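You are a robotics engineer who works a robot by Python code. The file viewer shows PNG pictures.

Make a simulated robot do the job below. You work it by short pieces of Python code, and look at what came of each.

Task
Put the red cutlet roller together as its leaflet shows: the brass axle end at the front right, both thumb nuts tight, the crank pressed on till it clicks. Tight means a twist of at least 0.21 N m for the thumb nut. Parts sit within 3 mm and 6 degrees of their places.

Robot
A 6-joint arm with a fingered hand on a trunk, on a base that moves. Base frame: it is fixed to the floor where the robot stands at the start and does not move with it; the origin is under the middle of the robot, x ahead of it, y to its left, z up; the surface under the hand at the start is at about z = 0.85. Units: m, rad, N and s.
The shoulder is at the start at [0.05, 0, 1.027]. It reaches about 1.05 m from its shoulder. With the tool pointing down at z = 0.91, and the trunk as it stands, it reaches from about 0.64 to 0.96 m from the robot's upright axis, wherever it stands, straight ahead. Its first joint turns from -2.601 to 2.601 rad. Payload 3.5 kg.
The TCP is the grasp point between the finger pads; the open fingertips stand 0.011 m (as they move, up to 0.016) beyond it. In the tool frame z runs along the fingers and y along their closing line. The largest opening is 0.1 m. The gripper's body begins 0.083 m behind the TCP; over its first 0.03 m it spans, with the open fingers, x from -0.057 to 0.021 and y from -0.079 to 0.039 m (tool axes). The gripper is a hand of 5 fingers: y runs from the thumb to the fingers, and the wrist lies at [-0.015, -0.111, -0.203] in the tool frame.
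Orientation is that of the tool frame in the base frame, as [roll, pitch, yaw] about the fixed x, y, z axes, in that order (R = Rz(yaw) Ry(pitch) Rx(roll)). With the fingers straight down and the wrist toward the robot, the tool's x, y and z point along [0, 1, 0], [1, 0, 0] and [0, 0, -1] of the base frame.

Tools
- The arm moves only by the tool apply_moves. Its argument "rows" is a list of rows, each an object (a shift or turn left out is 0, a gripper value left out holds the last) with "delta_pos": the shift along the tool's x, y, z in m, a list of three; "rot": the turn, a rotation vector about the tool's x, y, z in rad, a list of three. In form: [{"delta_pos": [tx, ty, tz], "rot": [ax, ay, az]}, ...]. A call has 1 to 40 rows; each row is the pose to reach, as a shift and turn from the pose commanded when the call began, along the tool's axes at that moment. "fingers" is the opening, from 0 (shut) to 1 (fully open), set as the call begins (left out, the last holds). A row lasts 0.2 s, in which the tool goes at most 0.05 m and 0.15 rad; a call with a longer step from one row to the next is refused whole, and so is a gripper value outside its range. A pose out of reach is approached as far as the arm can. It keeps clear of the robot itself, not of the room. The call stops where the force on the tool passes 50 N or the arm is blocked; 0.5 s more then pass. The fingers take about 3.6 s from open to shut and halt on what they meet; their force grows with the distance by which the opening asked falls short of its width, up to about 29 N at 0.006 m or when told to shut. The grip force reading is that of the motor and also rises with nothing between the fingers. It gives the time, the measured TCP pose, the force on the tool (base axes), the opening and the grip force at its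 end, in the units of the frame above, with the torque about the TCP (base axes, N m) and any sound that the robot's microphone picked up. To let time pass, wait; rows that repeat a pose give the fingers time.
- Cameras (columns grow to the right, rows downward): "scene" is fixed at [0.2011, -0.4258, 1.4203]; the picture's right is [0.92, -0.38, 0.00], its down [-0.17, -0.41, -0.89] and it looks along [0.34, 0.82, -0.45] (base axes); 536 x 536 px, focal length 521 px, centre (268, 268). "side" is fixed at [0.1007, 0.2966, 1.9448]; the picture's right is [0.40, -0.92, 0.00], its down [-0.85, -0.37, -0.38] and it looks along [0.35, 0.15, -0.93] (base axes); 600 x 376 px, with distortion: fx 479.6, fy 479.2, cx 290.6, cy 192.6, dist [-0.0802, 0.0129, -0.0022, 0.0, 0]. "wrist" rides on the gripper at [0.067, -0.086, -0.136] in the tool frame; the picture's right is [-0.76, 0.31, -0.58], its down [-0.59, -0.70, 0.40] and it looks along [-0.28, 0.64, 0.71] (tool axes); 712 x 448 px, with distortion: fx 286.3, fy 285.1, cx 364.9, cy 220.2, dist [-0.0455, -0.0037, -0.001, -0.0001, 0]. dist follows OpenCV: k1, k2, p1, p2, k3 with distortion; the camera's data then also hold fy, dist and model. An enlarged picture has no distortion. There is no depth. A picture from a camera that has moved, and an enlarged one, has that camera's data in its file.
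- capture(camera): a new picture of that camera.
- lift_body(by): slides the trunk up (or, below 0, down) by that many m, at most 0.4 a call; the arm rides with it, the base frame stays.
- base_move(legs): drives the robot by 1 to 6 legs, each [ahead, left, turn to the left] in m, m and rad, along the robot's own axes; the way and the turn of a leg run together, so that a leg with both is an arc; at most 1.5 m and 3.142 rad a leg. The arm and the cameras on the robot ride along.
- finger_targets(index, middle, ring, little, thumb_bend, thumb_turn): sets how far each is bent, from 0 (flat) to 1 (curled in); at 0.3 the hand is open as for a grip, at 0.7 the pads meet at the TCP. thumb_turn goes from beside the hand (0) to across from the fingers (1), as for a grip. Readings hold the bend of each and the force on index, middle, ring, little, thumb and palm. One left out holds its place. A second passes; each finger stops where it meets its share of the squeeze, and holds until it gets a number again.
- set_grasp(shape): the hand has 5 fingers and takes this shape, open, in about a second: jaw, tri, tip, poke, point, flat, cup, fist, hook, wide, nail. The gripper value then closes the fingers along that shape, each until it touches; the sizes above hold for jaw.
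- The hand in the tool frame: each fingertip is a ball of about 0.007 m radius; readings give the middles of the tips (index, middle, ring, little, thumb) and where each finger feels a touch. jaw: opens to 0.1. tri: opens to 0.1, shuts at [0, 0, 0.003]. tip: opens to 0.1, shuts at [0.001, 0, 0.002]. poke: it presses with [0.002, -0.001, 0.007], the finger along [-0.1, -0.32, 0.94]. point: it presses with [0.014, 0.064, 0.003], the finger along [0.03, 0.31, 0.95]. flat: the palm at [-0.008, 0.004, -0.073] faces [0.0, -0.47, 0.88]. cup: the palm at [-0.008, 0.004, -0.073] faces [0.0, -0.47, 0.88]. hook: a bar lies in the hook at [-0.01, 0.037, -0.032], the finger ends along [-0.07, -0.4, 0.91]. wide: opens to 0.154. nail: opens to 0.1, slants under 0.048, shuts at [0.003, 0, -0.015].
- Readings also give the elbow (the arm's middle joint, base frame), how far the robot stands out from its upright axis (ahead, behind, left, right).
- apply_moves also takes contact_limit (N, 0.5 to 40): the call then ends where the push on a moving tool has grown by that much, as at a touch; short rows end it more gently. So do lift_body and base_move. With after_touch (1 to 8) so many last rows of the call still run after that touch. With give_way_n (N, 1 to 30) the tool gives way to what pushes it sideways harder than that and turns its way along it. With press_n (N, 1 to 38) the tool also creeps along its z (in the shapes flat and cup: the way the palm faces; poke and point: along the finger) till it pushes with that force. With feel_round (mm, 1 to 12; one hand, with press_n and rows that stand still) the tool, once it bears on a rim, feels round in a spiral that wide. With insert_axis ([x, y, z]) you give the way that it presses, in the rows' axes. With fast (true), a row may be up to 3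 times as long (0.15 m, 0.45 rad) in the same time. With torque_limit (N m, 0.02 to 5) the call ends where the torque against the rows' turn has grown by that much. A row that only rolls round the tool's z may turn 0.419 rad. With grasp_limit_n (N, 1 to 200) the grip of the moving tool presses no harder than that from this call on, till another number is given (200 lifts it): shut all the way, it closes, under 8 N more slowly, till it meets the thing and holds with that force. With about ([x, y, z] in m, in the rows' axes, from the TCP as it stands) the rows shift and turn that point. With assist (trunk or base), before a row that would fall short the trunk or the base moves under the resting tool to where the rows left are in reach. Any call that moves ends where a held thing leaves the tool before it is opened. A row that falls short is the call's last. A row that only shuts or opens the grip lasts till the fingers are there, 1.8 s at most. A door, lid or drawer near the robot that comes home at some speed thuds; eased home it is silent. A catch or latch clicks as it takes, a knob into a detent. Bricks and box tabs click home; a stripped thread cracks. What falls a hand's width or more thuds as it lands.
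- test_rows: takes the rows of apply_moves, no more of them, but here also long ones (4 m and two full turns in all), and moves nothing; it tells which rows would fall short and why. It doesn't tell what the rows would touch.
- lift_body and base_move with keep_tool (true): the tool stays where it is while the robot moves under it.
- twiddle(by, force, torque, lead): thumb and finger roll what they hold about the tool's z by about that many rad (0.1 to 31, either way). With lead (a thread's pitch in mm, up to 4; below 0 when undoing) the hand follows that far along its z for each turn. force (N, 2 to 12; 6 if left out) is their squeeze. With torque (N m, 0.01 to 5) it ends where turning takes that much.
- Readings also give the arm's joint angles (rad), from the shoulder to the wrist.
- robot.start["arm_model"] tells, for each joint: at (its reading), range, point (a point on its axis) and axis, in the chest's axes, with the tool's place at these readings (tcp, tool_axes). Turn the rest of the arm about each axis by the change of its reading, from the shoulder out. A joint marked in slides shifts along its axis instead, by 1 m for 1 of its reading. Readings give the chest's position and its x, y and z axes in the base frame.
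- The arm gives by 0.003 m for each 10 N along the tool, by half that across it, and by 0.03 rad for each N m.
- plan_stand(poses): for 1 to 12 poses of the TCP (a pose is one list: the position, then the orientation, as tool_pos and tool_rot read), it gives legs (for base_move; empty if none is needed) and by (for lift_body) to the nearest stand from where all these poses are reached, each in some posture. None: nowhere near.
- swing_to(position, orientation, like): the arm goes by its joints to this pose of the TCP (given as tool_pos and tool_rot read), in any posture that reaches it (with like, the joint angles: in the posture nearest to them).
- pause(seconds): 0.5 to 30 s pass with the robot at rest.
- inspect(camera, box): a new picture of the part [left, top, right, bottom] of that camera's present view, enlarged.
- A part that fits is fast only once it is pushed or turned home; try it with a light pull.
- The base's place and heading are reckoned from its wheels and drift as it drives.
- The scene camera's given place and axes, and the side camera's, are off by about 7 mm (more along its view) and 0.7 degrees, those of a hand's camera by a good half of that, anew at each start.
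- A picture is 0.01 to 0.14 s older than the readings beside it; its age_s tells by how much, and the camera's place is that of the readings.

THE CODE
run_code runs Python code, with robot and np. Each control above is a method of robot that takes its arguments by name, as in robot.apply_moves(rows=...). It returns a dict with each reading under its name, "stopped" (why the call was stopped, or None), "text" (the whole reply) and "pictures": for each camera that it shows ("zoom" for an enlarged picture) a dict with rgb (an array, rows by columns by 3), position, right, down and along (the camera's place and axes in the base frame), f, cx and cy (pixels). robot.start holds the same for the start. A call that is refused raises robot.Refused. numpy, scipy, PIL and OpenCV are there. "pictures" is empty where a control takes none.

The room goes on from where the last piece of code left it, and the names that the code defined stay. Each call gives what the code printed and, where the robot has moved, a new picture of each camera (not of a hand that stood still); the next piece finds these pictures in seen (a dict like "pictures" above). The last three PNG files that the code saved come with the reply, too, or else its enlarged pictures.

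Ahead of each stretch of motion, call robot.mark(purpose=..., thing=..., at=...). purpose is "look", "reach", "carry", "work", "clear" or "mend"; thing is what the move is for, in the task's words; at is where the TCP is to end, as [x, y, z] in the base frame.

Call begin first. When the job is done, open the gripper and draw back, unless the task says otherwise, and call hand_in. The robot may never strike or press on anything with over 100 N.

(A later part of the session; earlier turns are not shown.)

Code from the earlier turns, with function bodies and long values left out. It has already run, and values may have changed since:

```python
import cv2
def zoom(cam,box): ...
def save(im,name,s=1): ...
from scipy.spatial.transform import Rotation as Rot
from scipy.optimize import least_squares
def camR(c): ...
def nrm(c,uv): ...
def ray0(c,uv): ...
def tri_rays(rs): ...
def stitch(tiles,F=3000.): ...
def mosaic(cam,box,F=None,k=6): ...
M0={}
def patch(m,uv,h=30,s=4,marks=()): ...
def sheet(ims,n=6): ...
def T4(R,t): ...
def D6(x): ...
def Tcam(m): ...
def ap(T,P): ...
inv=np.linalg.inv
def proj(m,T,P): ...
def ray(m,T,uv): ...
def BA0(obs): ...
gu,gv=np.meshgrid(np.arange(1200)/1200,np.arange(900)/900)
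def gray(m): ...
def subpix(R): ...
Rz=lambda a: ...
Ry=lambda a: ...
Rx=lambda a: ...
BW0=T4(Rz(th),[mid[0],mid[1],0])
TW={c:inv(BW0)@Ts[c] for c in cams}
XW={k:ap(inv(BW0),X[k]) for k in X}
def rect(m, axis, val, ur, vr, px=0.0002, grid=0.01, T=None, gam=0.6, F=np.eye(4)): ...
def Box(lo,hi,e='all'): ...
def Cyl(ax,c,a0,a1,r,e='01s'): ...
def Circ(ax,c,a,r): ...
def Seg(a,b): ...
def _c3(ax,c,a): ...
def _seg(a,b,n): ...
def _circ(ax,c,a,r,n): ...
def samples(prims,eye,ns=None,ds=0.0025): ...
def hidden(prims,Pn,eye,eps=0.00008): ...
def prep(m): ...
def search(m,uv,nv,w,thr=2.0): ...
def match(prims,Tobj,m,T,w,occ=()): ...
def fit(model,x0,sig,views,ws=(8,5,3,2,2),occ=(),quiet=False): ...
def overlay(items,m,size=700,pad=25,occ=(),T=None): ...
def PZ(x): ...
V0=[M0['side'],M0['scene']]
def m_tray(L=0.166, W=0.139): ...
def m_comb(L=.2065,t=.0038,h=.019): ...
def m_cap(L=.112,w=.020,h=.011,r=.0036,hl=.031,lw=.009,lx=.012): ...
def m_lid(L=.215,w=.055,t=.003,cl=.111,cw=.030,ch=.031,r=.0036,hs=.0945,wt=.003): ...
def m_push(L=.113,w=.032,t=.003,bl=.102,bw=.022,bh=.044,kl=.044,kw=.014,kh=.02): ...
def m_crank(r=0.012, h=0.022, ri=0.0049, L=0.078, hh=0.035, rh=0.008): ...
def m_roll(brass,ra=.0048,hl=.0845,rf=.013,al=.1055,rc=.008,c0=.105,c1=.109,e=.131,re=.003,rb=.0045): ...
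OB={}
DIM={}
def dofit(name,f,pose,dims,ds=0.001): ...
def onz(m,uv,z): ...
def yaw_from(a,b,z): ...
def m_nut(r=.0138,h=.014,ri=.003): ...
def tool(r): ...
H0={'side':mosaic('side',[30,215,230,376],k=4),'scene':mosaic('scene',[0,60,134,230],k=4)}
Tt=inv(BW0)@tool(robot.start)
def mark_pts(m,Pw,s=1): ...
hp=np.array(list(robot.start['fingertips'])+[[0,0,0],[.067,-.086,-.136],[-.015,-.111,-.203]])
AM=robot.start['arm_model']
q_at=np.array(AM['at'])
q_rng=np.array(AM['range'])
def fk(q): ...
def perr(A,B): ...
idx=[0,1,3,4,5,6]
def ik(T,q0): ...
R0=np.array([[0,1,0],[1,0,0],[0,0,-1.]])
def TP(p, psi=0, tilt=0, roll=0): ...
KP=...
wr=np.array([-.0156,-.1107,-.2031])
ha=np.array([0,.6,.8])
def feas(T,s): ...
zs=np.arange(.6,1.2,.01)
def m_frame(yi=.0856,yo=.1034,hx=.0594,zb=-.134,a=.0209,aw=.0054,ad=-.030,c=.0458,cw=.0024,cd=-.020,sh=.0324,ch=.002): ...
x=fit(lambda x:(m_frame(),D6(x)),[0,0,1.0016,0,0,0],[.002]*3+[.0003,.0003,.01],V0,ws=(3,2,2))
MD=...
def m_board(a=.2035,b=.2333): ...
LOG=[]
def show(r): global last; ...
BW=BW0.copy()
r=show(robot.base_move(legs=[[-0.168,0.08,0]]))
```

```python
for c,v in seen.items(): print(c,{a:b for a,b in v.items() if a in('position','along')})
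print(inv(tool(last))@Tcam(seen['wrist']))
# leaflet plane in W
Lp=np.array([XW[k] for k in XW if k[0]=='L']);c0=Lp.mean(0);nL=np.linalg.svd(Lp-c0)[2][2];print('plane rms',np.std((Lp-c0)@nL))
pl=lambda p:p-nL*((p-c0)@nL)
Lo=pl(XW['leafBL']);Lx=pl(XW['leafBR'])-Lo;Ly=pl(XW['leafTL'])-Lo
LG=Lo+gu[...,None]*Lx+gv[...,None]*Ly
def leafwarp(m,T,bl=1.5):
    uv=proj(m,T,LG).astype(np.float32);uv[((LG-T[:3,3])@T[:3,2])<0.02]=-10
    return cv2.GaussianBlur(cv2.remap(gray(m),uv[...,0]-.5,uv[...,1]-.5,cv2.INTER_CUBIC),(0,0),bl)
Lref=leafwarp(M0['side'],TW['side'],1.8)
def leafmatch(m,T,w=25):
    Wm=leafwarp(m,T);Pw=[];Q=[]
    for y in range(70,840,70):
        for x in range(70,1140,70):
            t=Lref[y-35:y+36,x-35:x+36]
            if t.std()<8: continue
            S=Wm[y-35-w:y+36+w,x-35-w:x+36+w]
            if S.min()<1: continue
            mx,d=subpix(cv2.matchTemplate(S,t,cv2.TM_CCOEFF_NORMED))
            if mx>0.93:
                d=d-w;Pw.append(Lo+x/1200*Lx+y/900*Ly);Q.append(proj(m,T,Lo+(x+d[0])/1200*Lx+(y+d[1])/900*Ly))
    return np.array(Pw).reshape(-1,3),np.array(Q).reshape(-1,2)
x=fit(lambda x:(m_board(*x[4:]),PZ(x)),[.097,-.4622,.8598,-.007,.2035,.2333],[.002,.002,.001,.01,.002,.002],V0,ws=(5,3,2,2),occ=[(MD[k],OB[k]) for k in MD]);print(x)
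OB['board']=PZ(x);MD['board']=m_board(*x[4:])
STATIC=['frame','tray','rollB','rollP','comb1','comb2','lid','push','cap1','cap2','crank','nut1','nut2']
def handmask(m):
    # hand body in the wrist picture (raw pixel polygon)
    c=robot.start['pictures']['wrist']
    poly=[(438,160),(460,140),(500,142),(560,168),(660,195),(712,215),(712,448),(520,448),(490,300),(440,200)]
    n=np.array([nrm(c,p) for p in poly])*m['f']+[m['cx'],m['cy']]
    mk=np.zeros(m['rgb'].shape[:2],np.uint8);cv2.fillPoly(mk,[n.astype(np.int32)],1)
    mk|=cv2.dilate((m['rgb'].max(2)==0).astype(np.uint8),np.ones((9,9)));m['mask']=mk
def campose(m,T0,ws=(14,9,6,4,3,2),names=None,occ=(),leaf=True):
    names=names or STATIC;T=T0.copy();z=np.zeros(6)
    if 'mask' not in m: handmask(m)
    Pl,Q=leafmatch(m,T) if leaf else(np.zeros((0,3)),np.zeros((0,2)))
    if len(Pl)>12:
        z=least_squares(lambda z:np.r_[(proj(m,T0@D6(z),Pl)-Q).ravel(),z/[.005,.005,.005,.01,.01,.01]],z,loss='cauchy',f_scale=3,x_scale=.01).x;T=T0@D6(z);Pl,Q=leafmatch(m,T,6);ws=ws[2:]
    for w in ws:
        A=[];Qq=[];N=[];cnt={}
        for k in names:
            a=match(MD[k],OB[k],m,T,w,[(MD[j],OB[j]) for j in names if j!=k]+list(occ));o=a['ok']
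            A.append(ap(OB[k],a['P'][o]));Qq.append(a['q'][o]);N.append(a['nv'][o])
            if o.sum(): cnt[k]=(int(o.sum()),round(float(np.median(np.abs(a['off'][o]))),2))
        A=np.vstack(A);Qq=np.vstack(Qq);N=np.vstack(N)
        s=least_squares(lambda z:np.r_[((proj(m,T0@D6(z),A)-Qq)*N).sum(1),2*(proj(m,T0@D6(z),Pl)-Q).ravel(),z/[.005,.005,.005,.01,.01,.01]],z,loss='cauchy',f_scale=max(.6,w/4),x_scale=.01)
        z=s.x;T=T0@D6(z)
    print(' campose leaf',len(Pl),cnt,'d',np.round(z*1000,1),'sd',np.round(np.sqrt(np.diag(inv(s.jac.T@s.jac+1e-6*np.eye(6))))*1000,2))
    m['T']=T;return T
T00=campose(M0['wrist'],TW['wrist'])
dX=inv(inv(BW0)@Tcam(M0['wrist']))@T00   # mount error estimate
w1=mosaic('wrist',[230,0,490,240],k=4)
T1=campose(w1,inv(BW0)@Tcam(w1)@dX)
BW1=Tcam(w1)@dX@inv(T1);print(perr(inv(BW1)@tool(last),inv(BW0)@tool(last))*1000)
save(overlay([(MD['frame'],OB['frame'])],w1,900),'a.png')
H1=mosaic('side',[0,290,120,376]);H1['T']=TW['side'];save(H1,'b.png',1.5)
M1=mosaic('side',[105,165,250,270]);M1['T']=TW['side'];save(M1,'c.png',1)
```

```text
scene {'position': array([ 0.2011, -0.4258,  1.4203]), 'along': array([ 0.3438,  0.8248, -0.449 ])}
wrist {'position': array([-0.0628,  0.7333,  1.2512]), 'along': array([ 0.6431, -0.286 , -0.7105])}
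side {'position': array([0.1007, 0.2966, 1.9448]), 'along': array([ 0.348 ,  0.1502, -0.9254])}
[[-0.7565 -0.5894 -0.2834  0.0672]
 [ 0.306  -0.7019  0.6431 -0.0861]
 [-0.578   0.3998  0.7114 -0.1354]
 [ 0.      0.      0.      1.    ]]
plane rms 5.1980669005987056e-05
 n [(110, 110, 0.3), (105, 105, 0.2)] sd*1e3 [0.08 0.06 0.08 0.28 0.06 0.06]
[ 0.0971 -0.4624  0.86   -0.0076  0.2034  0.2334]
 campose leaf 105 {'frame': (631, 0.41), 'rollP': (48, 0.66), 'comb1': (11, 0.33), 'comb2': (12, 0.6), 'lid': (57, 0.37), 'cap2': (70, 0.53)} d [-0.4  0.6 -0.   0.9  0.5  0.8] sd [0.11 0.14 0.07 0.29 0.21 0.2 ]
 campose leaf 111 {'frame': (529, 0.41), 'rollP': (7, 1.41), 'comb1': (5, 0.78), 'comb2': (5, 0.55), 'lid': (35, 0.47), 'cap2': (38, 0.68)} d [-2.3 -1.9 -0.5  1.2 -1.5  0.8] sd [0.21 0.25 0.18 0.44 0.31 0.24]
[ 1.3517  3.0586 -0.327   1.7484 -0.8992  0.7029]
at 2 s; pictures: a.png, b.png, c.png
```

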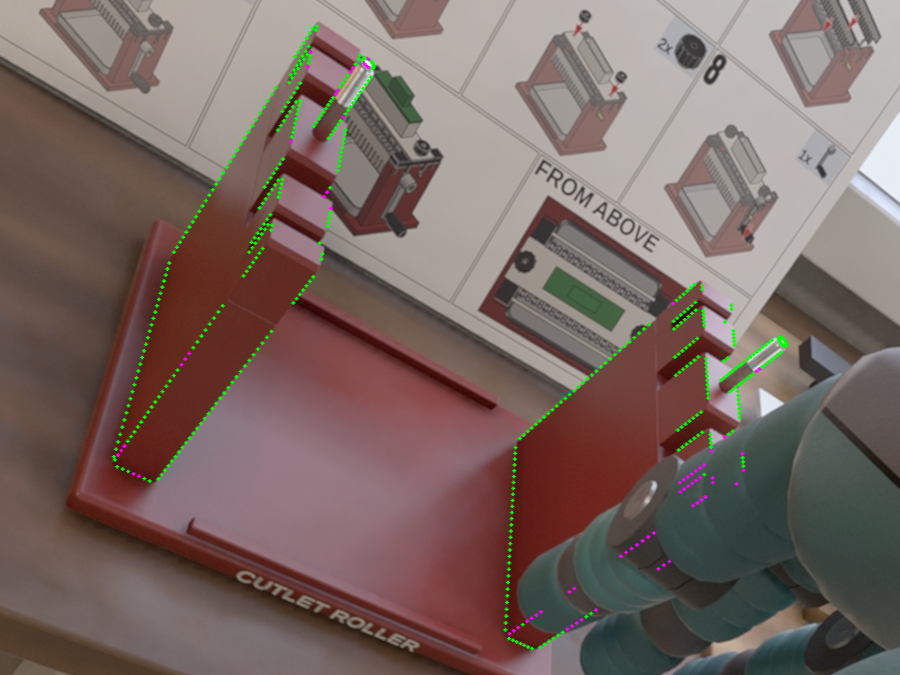

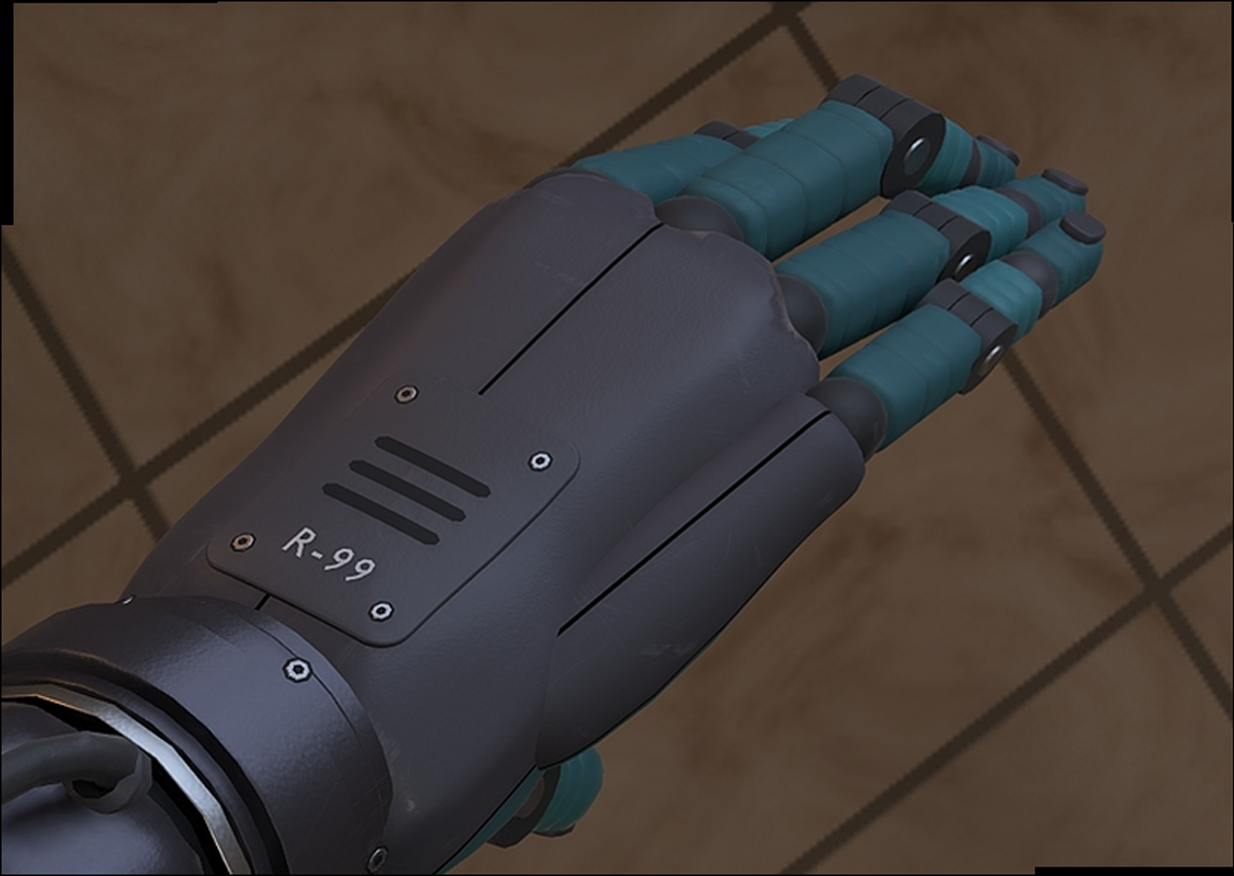

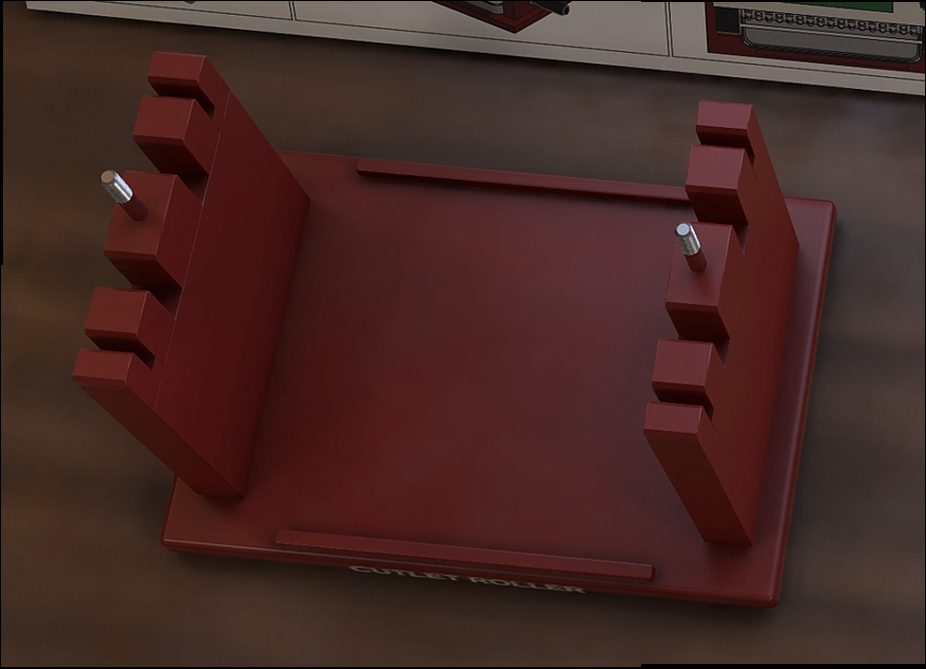

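```python
XS=[inv(tool(robot.start))@Tcam(robot.start['pictures']['wrist']),inv(tool(last))@Tcam(seen['wrist'])]
def meanT(L,w=None):
    return T4(Rot.from_matrix([T[:3,:3] for T in L]).mean(w).as_matrix(),np.average([T[:3,3] for T in L],0,weights=w))
XN=meanT(XS)
BW=BW0@T4(np.eye(3),[-.0013,-.003,0])
CMD=tool(last)
def path(Tlist,blend=0.05,v=0.045,w=0.135,acc=0.35):
    Ra=Tlist[0][:3,:3];K=0.3
    Q=np.array([np.r_[T[:3,3],K*Rot.from_matrix(T[:3,:3]@Ra.T).as_rotvec()] for T in Tlist])
    bl=blend if hasattr(blend,'__len__') else [blend]*(len(Q)-2)
    pts=[Q[0]]
    for i in range(1,len(Q)-1):
        a=Q[i-1]-Q[i];b=Q[i+1]-Q[i];la=np.linalg.norm(a);lb=np.linalg.norm(b)
        r=bl[i-1];ra,rb=r if hasattr(r,'__len__') else(r,r)
        A=Q[i]+a/la*min(ra,la*(1 if i==1 else .5));B=Q[i]+b/lb*min(rb,lb*(1 if i==len(Q)-2 else .5))
        pts+=list(np.linspace(pts[-1],A,40)[1:])+[(1-t)**2*A+2*t*(1-t)*Q[i]+t*t*B for t in np.linspace(0,1,30)[1:]]
    pts+=list(np.linspace(pts[-1],Q[-1],40)[1:]);pts=np.array(pts)
    d=np.diff(pts,axis=0);ds=np.maximum(np.linalg.norm(d[:,:3],axis=1)/v,np.linalg.norm(d[:,3:],axis=1)/K/w)+1e-9
    s=np.r_[0,np.cumsum(ds)];sm=(s[1:]+s[:-1])/2
    sp=np.minimum(1,np.sqrt(2*acc*np.minimum(sm,s[-1]-sm)+0.01));t=np.r_[0,np.cumsum(ds/sp)]
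    n=max(1,int(np.ceil(t[-1])));tt=np.arange(1,n+1)*t[-1]/n
    P_=np.array([np.interp(tt,t,pts[:,j]) for j in range(6)]).T
    return [T4(Rot.from_rotvec(p[3:]/K).as_matrix()@Ra,p[:3]) for p in P_]
def torows(T0,L):
    out=[]
    for T in L:
        D=inv(T0)@T;out.append({'delta_pos':[round(float(a),5) for a in D[:3,3]],'rot':[round(float(a),5) for a in Rot.from_matrix(D[:3,:3]).as_rotvec()]})
    return out
def chestT(r):
    u,s,vt=np.linalg.svd(np.array(r['chest axes']).T);return T4(u@vt,r['chest position'])
def check(L):
    q=np.array(last['joint angles']);C=inv(chestT(last))@BW;Qs=[]
    for T in L: q=ik(C@T,q);Qs.append(q)
    Qs=np.array(Qs);print(' rows',len(L),'q end',Qs[-1],'margin',np.minimum(Qs-q_rng[:,0],q_rng[:,1]-Qs).min(0)[idx])
def cur(): return inv(BW)@CMD
def go(wps,blend=0.05,v=0.045,w=0.135,acc=0.35,hold=0,test=False,start=None,**kw):
    global CMD
    T0=cur() if start is None else start
    L=path([T0]+list(wps),blend,v,w,acc) if len(wps) else [];L+=[L[-1] if L else T0]*hold
    rows=torows(T0,L)
    if test: check(L);print(robot.test_rows(rows=rows)['text']);return
    r=robot.apply_moves(rows=rows,**kw);show(r)
    Tm=tool(r)
    if 'wrist' in r['pictures']:
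        XS.append(inv(Tm)@Tcam(r['pictures']['wrist']));Tm=meanT([Tm,Tcam(r['pictures']['wrist'])@inv(XN)])
    Tc=CMD@inv(T0)@L[-1];e=perr(inv(BW)@Tm,inv(BW)@Tc);print('   meas-cmd',np.round(e*1000,1))
    free=r['stopped'] or any(k in kw for k in('press_n','give_way_n')) or np.linalg.norm(e[:3])>.004
    CMD=Tm if free else meanT([Tm,Tc])
    return r
def mark(p,thing,T):
    at=T[:3,3] if np.ndim(T)==2 else T
    robot.mark(purpose=p,thing=thing,at=[round(float(a),4) for a in ap(BW,at)])
def up(T,dz,dx=0,dy=0): return T4(T[:3,:3],T[:3,3]+[dx,dy,dz])
Gt=TP([.0849+.003,-.6062,.865],-87.3)
go([up(Gt,.17,-.03,.06),up(Gt,.06)],blend=.12,test=True)
show(robot.set_grasp(shape='wide'));print(last['fingertips'],last['bend'])
```

```text
rows 21 q end [-0.2149  1.7176  0.      0.2102 -0.638  -1.6019  1.367 ] margin [1.0684 0.3494 0.0785 2.1597 0.0641 1.635 ]
every row is in reach
fingertips at the last pose, as now bent (base frame): [[0.628, 0.073, 0.926], [0.613, 0.065, 0.922], [0.597, 0.059, 0.926], [0.582, 0.058, 0.947], [0.583, 0.177, 0.923]]
t 2.9 stop: None | W [-295.4   87.7 1116.1] psi,tilt,roll [-17.94  -0.03  -0.11] F_W [-0.6 -0.4  0.2] Tq_W [0.022 0.003 0.01 ] open 0.1514 gf 0.1 ff [0.1, 0.0, 0.0, 0.0, 0.0, 0.0]
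[[0.0063, 0.0829, -0.0192], [-0.0106, 0.083, -0.0152], [-0.0279, 0.0814, -0.0165], [-0.0458, 0.0736, -0.039], [0.0005, -0.0856, -0.0129]] [0.1, 0.14, 0.12, 0.0, 0.0, 1.0]
at 3 s; pictures: scene, wrist, side
```

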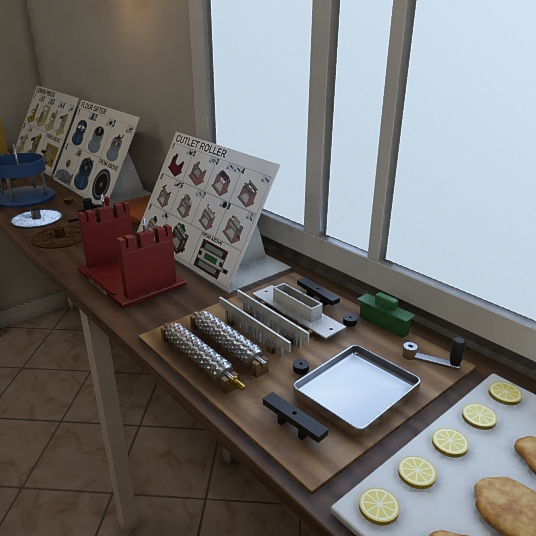

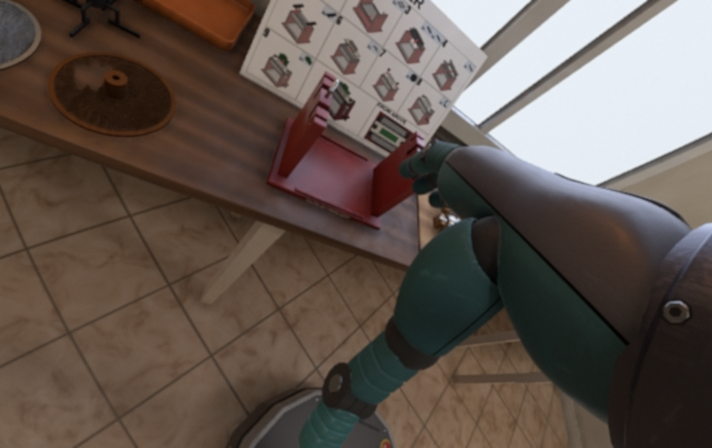

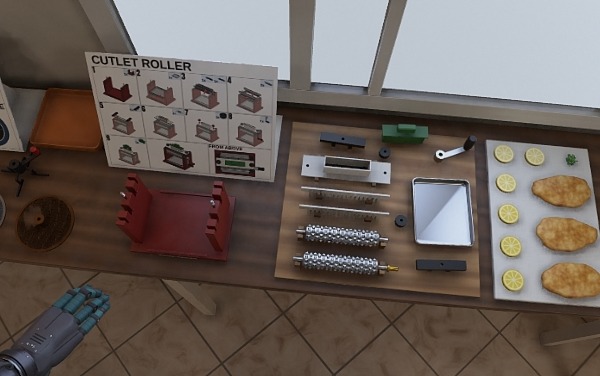

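```python
Gt=TP([.0849+.003,-.6062-.0015,.86],-87.3)
mark('reach','tray',Gt)
go([up(Gt,.17,-.03,.06),up(Gt,.04)],blend=.12)
def snapw(box=(0,0,712,448),k=3): return mosaic('wrist',list(box),k=k)
def snap(cam,Pw,pad=8,k=6):
    c=robot.start['pictures'][cam];q=(np.atleast_2d(Pw)-TW[cam][:3,3])@TW[cam][:3,:3]
    K=np.array([[c['f'],0,c['cx']],[0,c.get('fy',c['f']),c['cy']],[0,0,1.]])
    uv=cv2.projectPoints(q,np.zeros(3),np.zeros(3),K,np.array(c.get('dist',np.zeros(5)),float))[0].reshape(-1,2)
    m=mosaic(cam,list(uv.min(0)-pad)+list(uv.max(0)+pad),k=k);m['T']=TW[cam];return m
CAL=[]
def locate(w,**kw):
    T=campose(w,inv(BW)@Tcam(w)@dX,**kw);CAL.append((tool(last),Tcam(w),T,dict(LOG[-1])))
    Tt=T@inv(dX)@inv(XN);print(' vis tool - read tool',np.round(perr(Tt,inv(BW)@Tcam(w)@inv(XN))*1000,1));return Tt
STATIC.append('board')
w=snapw();Tt=locate(w,leaf=False)
save(overlay([(MD[k],OB[k]) for k in STATIC],w,1200),'a.png')
tp=ap(Tt,last['fingertips'])
m=snap('scene',np.vstack([tp,ap(Tt,[0,0,-.12])]),20,4);save(mark_pts(m,tp,1.3),'b.png')
m=snap('side',np.vstack([tp,ap(Tt,[0,0,-.12])]),20,4);save(mark_pts(m,tp,1.3),'c.png')
```

```text
t 7.7 stop: None | W [  91.3 -608.5  901.1] psi,tilt,roll [-87.32  -0.03   0.29] F_W [0.5 0.  0.2] Tq_W [0.025 0.013 0.01 ] open 0.1539 gf 0.1 ff [0.1, 0.0, 0.0, 0.1, 0.0, 0.0]
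   > joints allow a turn about the tool's z of: [0.698, -2.443]
   meas-cmd [ 3.4 -0.8  1.1 -0.4 -5.  -0.4]
 campose leaf 0 {'tray': (89, 0.5), 'lid': (49, 0.71), 'push': (28, 0.27), 'cap1': (128, 0.67), 'crank': (134, 0.53), 'nut1': (1, 2.09), 'board': (29, 0.54)} d [ 1.8  2.1 -2.   0.5  0.5  0.8] sd [0.09 0.11 0.04 0.49 0.43 0.25]
 vis tool - read tool [-2.1  2.   1.7 -0.9 -0.4 -0.5]
at 8 s; pictures: scene, wrist, side, a.png, b.png, c.png
```

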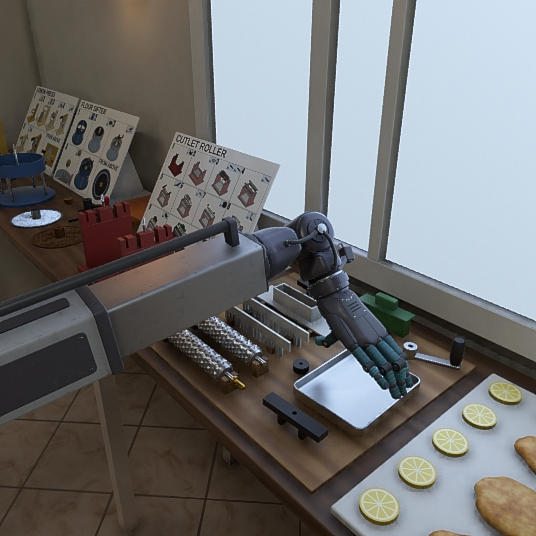

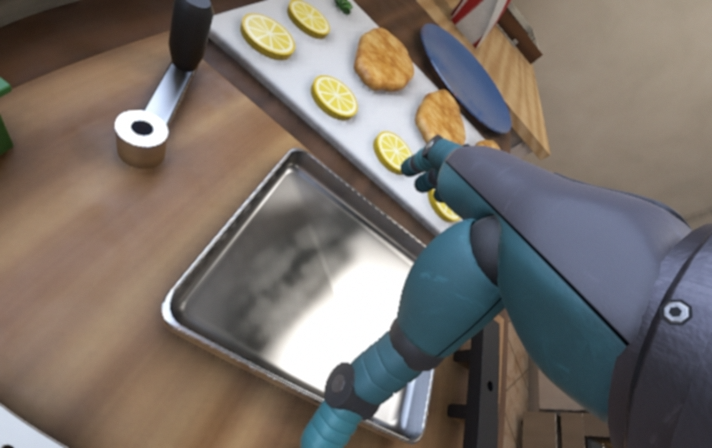

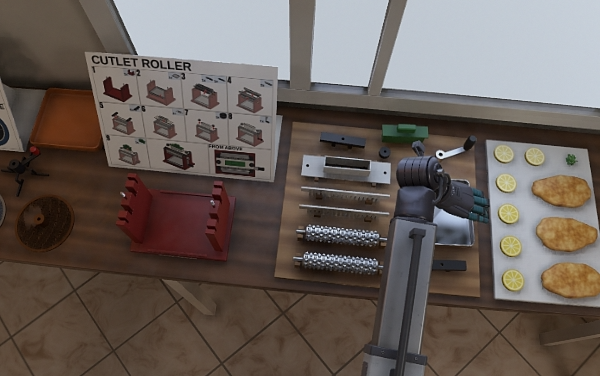

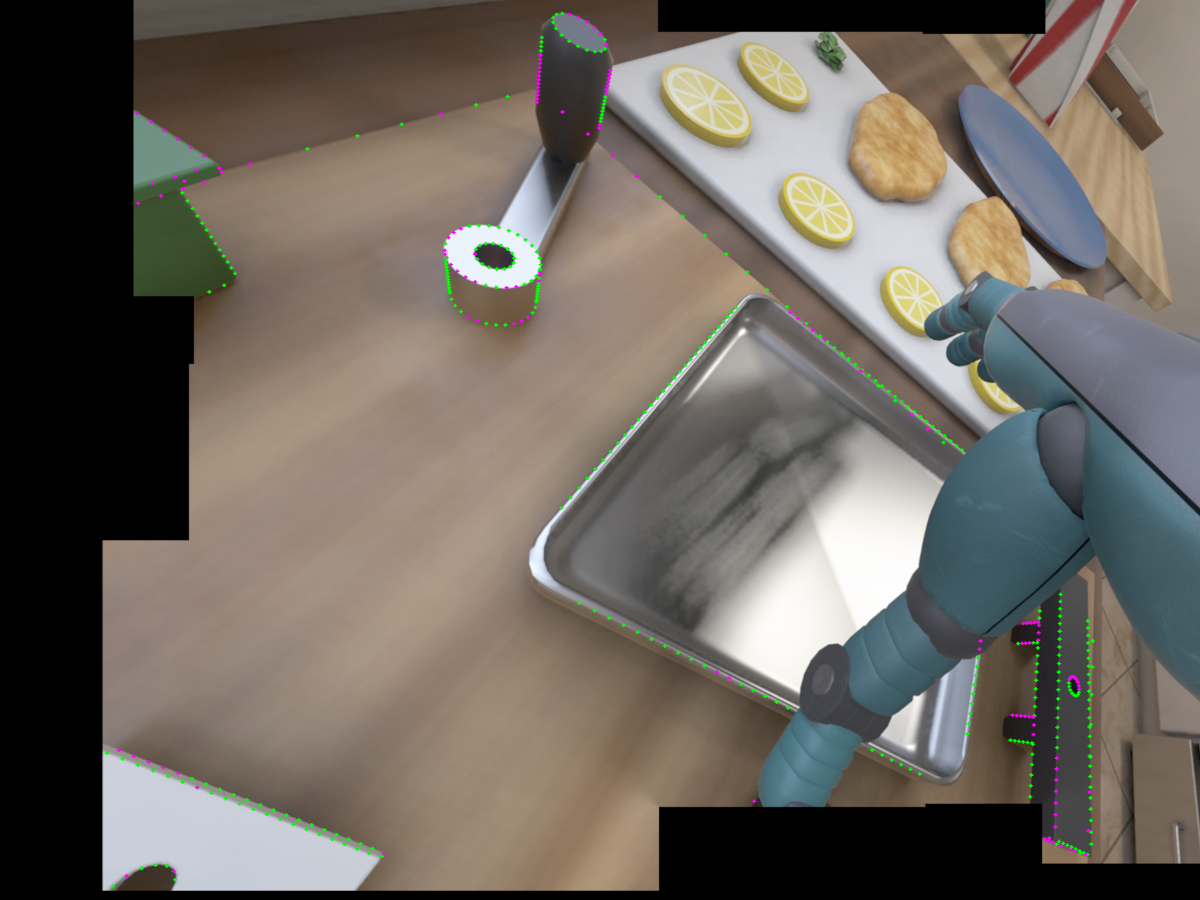

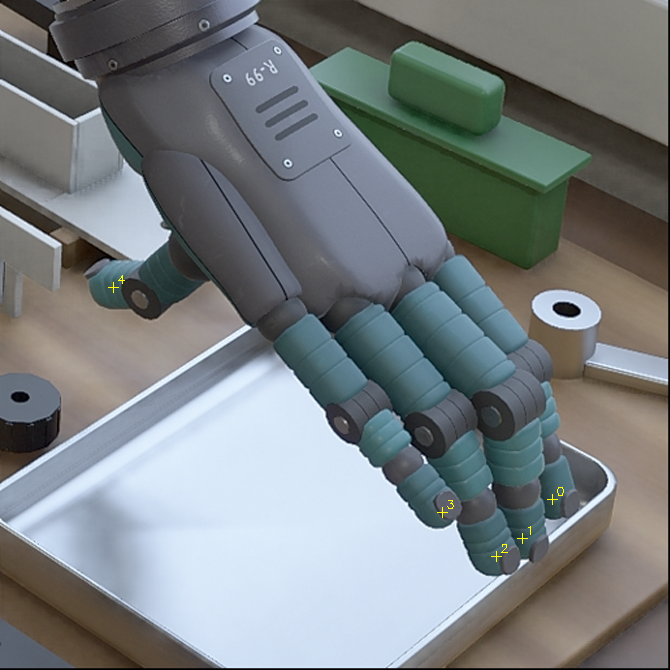

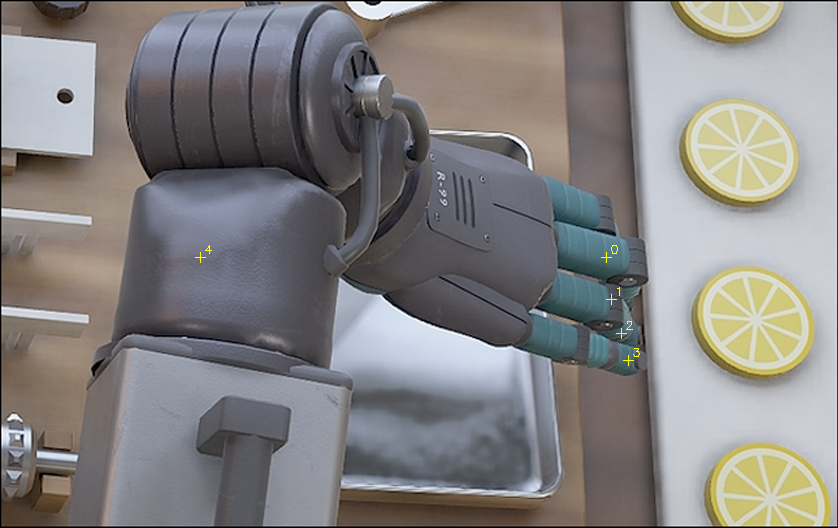

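```python
print(last['fingertips'],last['bend'])
# frame F: x = tool y, y = tool x, z = -tool z
Ftool=lambda Tt: Tt@T4(R0.T,[0,0,0])
ms=snap('scene',np.vstack([tp,ap(Tt,[0,0,-.12])]),20,6)
a=rect(w,'y',0.0,(-.11,.11),(-.05,.11),px=.00025,F=Ftool(Tt))
b=rect(ms,'y',0.0,(-.11,.11),(-.05,.11),px=.00025,F=Ftool(Tt))
save(np.vstack([a,b]),'a.png')
```

```text
[[0.0062, 0.0826, -0.0201], [-0.0112, 0.084, -0.0162], [-0.0272, 0.0852, -0.0197], [-0.0469, 0.0774, -0.0425], [0.0, -0.0853, -0.0141]] [0.11, 0.13, 0.09, 0.0, 0.0, 1.0]
at 8 s; pictures: a.png
```

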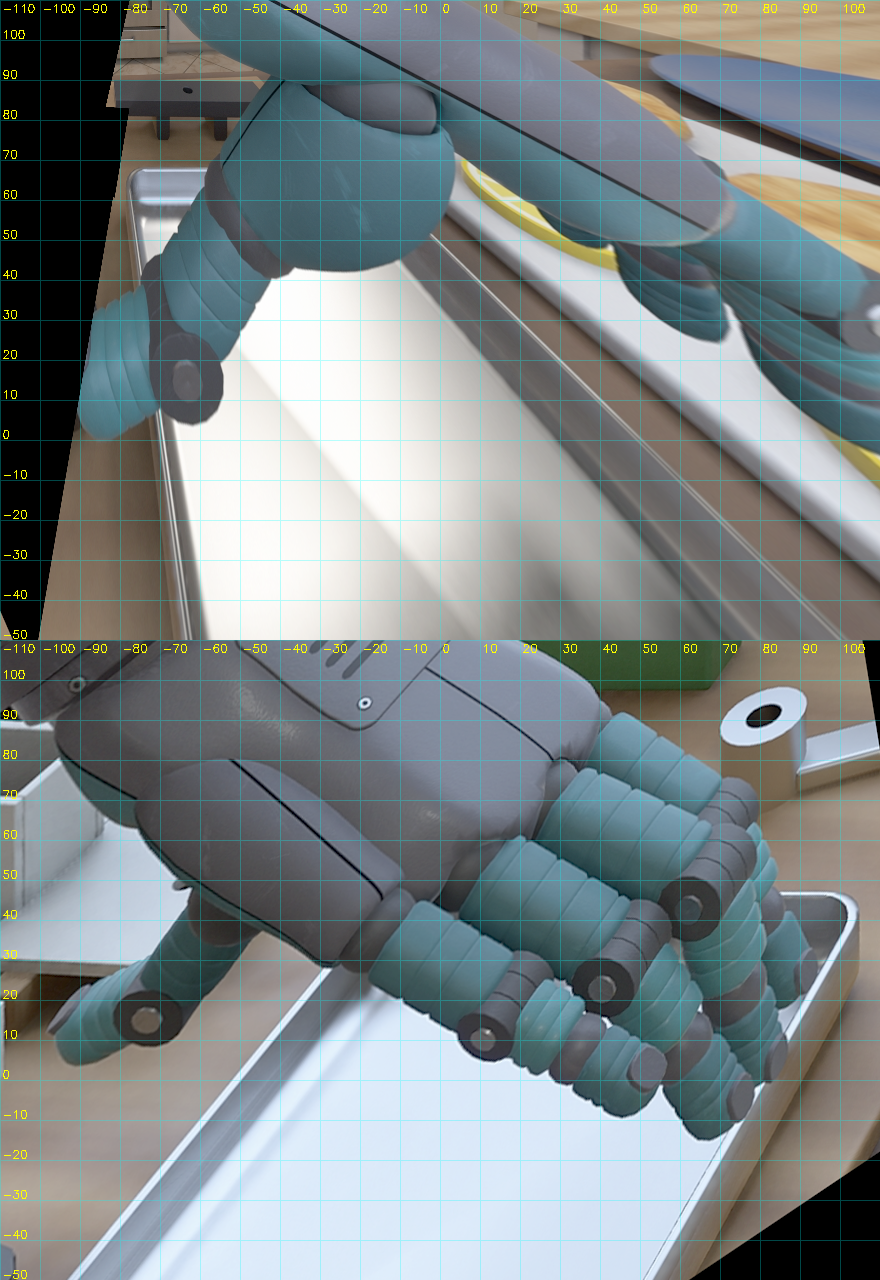

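```python
CAL.insert(0,(tool(LOG[0]),Tcam(w1),T1,LOG[0]))
def recal(quiet=False):
    global BW,dX,XN
    XN=meanT(XS)
    def res(x):
        B=BW0@T4(np.eye(3),[0,-.3,1])@D6(x[:6])@T4(np.eye(3),[0,.3,-1]);r=[]
        for Tr,Tc,Tv,_ in CAL: r+=list(perr(inv(B)@Tc@D6(x[6:12]),Tv)/np.array([.0005]*3+[.0015]*3))
        return np.r_[r,x[:6]/[.005,.005,.004,.002,.002,.006],x[6:12]/([.002]*3+[.004]*3)]
    s=least_squares(res,np.zeros(12),x_scale=.01,loss='soft_l1',f_scale=2);x=s.x
    BW=BW0@T4(np.eye(3),[0,-.3,1])@D6(x[:6])@T4(np.eye(3),[0,.3,-1]);dX=D6(x[6:12])
    if not quiet: print('cal',np.round(x*1000,1));print(np.round(s.fun[:-12].reshape(-1,6)*[.5,.5,.5,1.5,1.5,1.5],1)[-8:])
recal()
print(np.round([perr(x,XN)*1000 for x in XS],1))
pw=ap(OB['tray'],[.0683,0,0]);print(pw)
Gt=TP([pw[0]+.002,pw[1],.877],-87.3)
mark('reach','tray',Gt)
show(robot.set_grasp(shape='jaw'))
go([up(Gt,.026)],v=.012,fingers=.24,hold=3)
print(last['fingertips'])
```

```text
cal [-1.8 -5.5 -0.4  1.2  0.7 -0.5  1.5  2.5 -0.2 -0.6  0.2  1.5]
[[-0.1  0.1  0.4 -1.6  0.3 -0.5]
 [ 0.1 -0.2 -0.4  0.2 -1.5  0.7]]
[[-0.6  0.5  0.2  0.9  0.3  0.9]
 [ 0.6 -0.5 -0.2 -0.9 -0.3 -0.9]]
[ 0.0817 -0.5379  0.8818]
t 8.6 stop: None | W [  92.  -605.7  902.4] psi,tilt,roll [-87.29  -0.11   0.32] F_W [ 0.2 -0.2  0.8] Tq_W [-0.003 -0.009  0.05 ] open 0.1 gf 0.0 ff [0.1, 0.0, 0.0, 0.0, 0.0, 0.1]
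t 10.9 stop: None | W [  82.5 -538.5  903.6] psi,tilt,roll [-87.35   0.08  -0.02] F_W [-0.4 -0.5  0.4] Tq_W [-0.026  0.05   0.02 ] open 0.0227 gf 0.0 ff [0.1, 0.0, 0.0, 0.0, 0.0, 0.0]
   > mean force: [0.14, 0.12, 0.05]
   > joints allow a turn about the tool's z of: [0.524, -2.443]
   meas-cmd [-1.2 -0.6  0.6  1.3  0.5 -0.9]
[[0.0064, 0.0189, 0.0042], [-0.0107, 0.0191, 0.0042], [-0.0266, 0.0206, 0.0014], [-0.0425, 0.0215, -0.0125], [-0.0003, -0.0199, 0.003]]
at 11 s; pictures: scene, wrist, side
```

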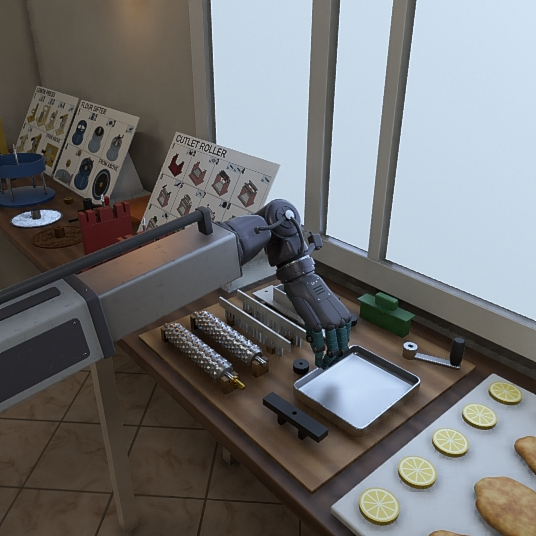

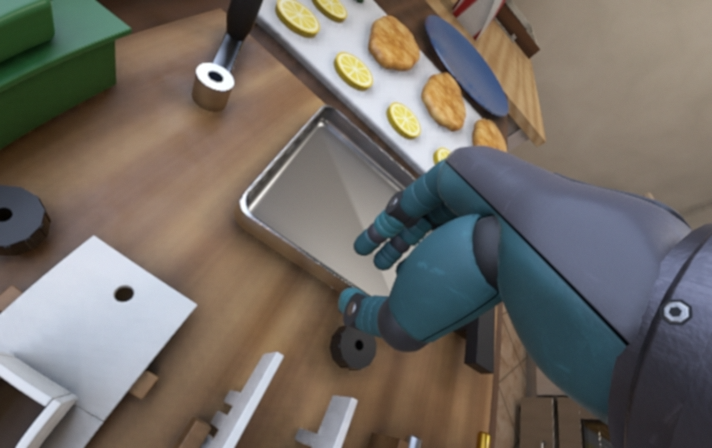

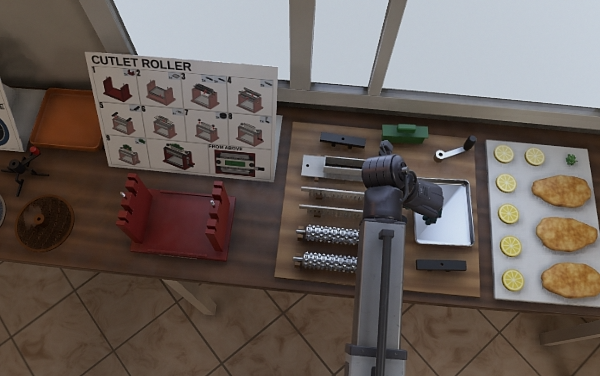

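```python
XS.append(inv(CAL[1][0])@CAL[1][1])
def locate(w,cal=True,**kw):
    XS.append(inv(tool(last))@Tcam(w))
    T=campose(w,inv(BW)@Tcam(w)@dX,**kw)
    if cal: CAL.append((tool(last),Tcam(w),T,dict(LOG[-1])));recal(True)
    Tt=T@inv(dX)@inv(XN);print(' vis tool',np.round(Tt[:3,3]*1000,1),'minus cmd',np.round(perr(Tt,cur())*1000,1),'minus read',np.round(perr(Tt,inv(BW)@Tcam(w)@inv(XN))*1000,1));return Tt
w=snapw();Tt=locate(w,leaf=False);recal()
print(np.round([perr(x,XN)*1000 for x in XS],1))
tp=ap(Tt,last['fingertips'])
save(overlay([(MD[k],OB[k]) for k in STATIC],w,1200),'a.png')
def tips_img(m,tp,r=.007,size=600):
    uv=proj(m,m['T'],tp);lo=uv.min(0)-90;hi=uv.max(0)+90;s=size/(hi-lo).max();lo=(lo+hi)/2-size/2/s
    im=cv2.warpAffine(m['rgb'],np.array([[s,0,(0.5-lo[0])*s-.5],[0,s,(0.5-lo[1])*s-.5]]),(size,size),flags=cv2.INTER_CUBIC);im=(255*(im/255.)**.65).astype(np.uint8)
    for p in tp:
        d=p-m['T'][:3,3];d/=np.linalg.norm(d);a=np.cross(d,[0,0,1.]);a/=np.linalg.norm(a);b=np.cross(d,a);t=np.linspace(0,6.28,24)
        for q in (proj(m,m['T'],p+r*(np.outer(np.cos(t),a)+np.outer(np.sin(t),b)))-lo)*s: cv2.circle(im,(int(q[0]),int(q[1])),1,(255,255,0),-1)
    return im
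m=snap('scene',tp,15);save(np.hstack([tips_img(m,tp),tips_img(w,tp)]),'b.png')
```

```text
campose leaf 0 {'tray': (67, 0.37), 'rollB': (53, 0.57), 'rollP': (10, 1.23), 'comb1': (19, 0.49), 'comb2': (31, 0.43), 'lid': (117, 0.52), 'push': (97, 0.41), 'cap1': (55, 0.45), 'crank': (119, 0.42), 'nut1': (62, 0.68), 'nut2': (51, 0.94), 'board': (23, 0.21)} d [-0.8  0.8 -0.3 -1.5  0.7 -2.3] sd [0.07 0.06 0.03 0.32 0.35 0.19]
 vis tool [  84.2 -537.6  903.5] minus cmd [0.8 0.4 0.5 0.9 0.5 0.5] minus read [-0.1  0.6 -0.2  0.8  1.5  0.3]
cal [-2.1 -5.7 -0.2  0.7  0.6 -0.5  1.5  2.8 -0.2 -0.8  0.8  0.8]
[[-0.1  0.1  0.4 -2.   0.7 -0.4]
 [ 0.2  0.3 -0.7  0.7 -0.5  0.9]
 [-0.1 -0.5  0.2 -0.8 -1.5 -0.3]]
[[-0.9  1.  -0.2  0.4  0.6  1.4]
 [ 0.3  0.1 -0.7 -1.5 -0.1 -0.4]
 [-0.6 -1.   1.4  1.7 -1.7 -0.4]
 [ 1.2 -0.1 -0.4 -0.6  1.2 -0.6]]
at 11 s; pictures: a.png, b.png
```

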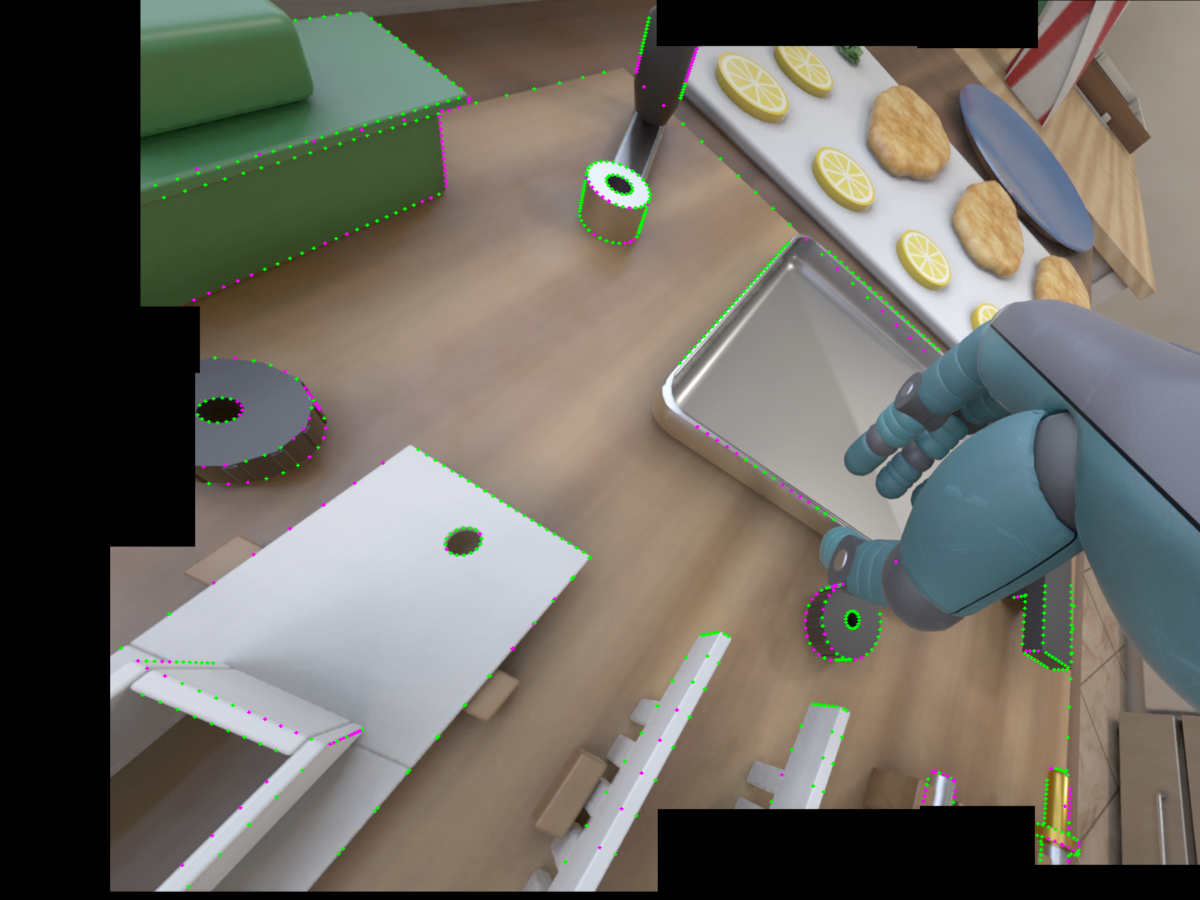

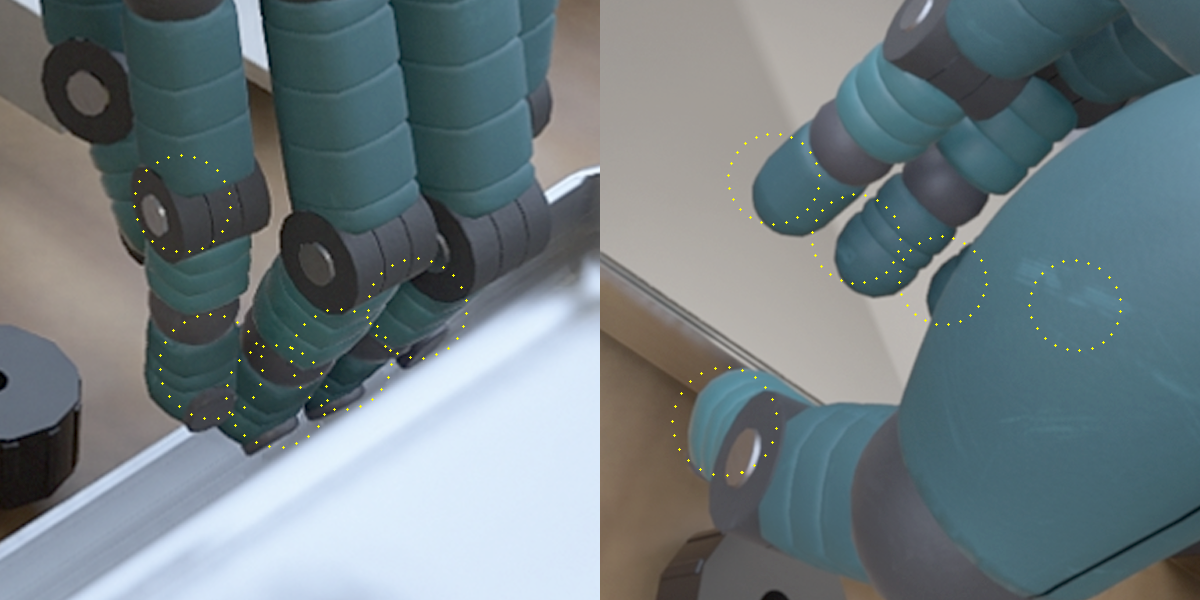

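```python
def disp2uv(m,tp,q,size=600):
    uv=proj(m,m['T'],tp);lo=uv.min(0)-90;hi=uv.max(0)+90;s=size/(hi-lo).max();lo=(lo+hi)/2-size/2/s
    return np.array(q)/s+lo
def n2(m,uv): return (np.array(uv)-[m['cx'],m['cy']])/m['f']
def circfit(m,uv,r,ang,span=75):
    c=np.array(uv,float)
    for wd in(6,4,3,2):
        t=np.radians(np.linspace(ang-span,ang+span,30));nv=np.c_[np.cos(t),np.sin(t)];off,ok=search(m,c+r*nv,nv,wd);q=(c+(r+off[:,None])*nv)[ok]
        s=least_squares(lambda x:np.r_[np.linalg.norm(q-x[:2],axis=1)-x[2],(x[2]-r)*.3],[*c,r],loss='cauchy');c=s.x[:2];r=s.x[2]
    return c,r
wm=M0['wrist'];ft0=np.array(robot.start['fingertips']);ft=np.array(last['fingertips'])
items=[(w,disp2uv(w,tp,(195,193)),ft[0],130),(w,disp2uv(w,tp,(278,255)),ft[1],125),(wm,np.array([820,625])/.7,ft0[0],150),(wm,np.array([860,666])/.7,ft0[1],150),(wm,np.array([913,695])/.7,ft0[2],160),(wm,np.array([662,1097])/.7,ft0[4],205)]
TIPW=[];ims=[]
for mm,uv,p,ang in items:
    d=np.linalg.norm(p-XN[:3,3]);z=ap(inv(XN),p)[2]
    c,r=circfit(mm,uv,(.0066 if p[1]>0 else .0072)*mm['f']/z,ang);print(c,r*z/mm['f'],(n2(mm,c)-ap(inv(XN),p)[:2]/z)*z*1000)
    im=patch(mm,c,90,2);cv2.circle(im,(180,180),int(r*2),(255,255,0),1);ims.append(im);TIPW.append((p,n2(mm,c)))
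save(sheet(ims,3),'a.png')
```

```text
[1414.1711  901.888 ] 0.006615414650947536 [ 1.6422 -0.632 ]
[1473.1928  945.9017] 0.006754819180787835 [ 1.6445 -0.4097]
[1167.8493  894.4176] 0.006614905071513037 [ 0.7772 -2.2079]
[1225.428   953.6193] 0.006640054978188037 [ 0.8158 -1.0197]
[1301.7481  995.389 ] 0.0065525412918874424 [ 1.1495 -1.6784]
[ 937.3735 1565.3124] 0.007092802772329904 [ 1.6729 -1.8297]
at 11 s; pictures: a.png
```

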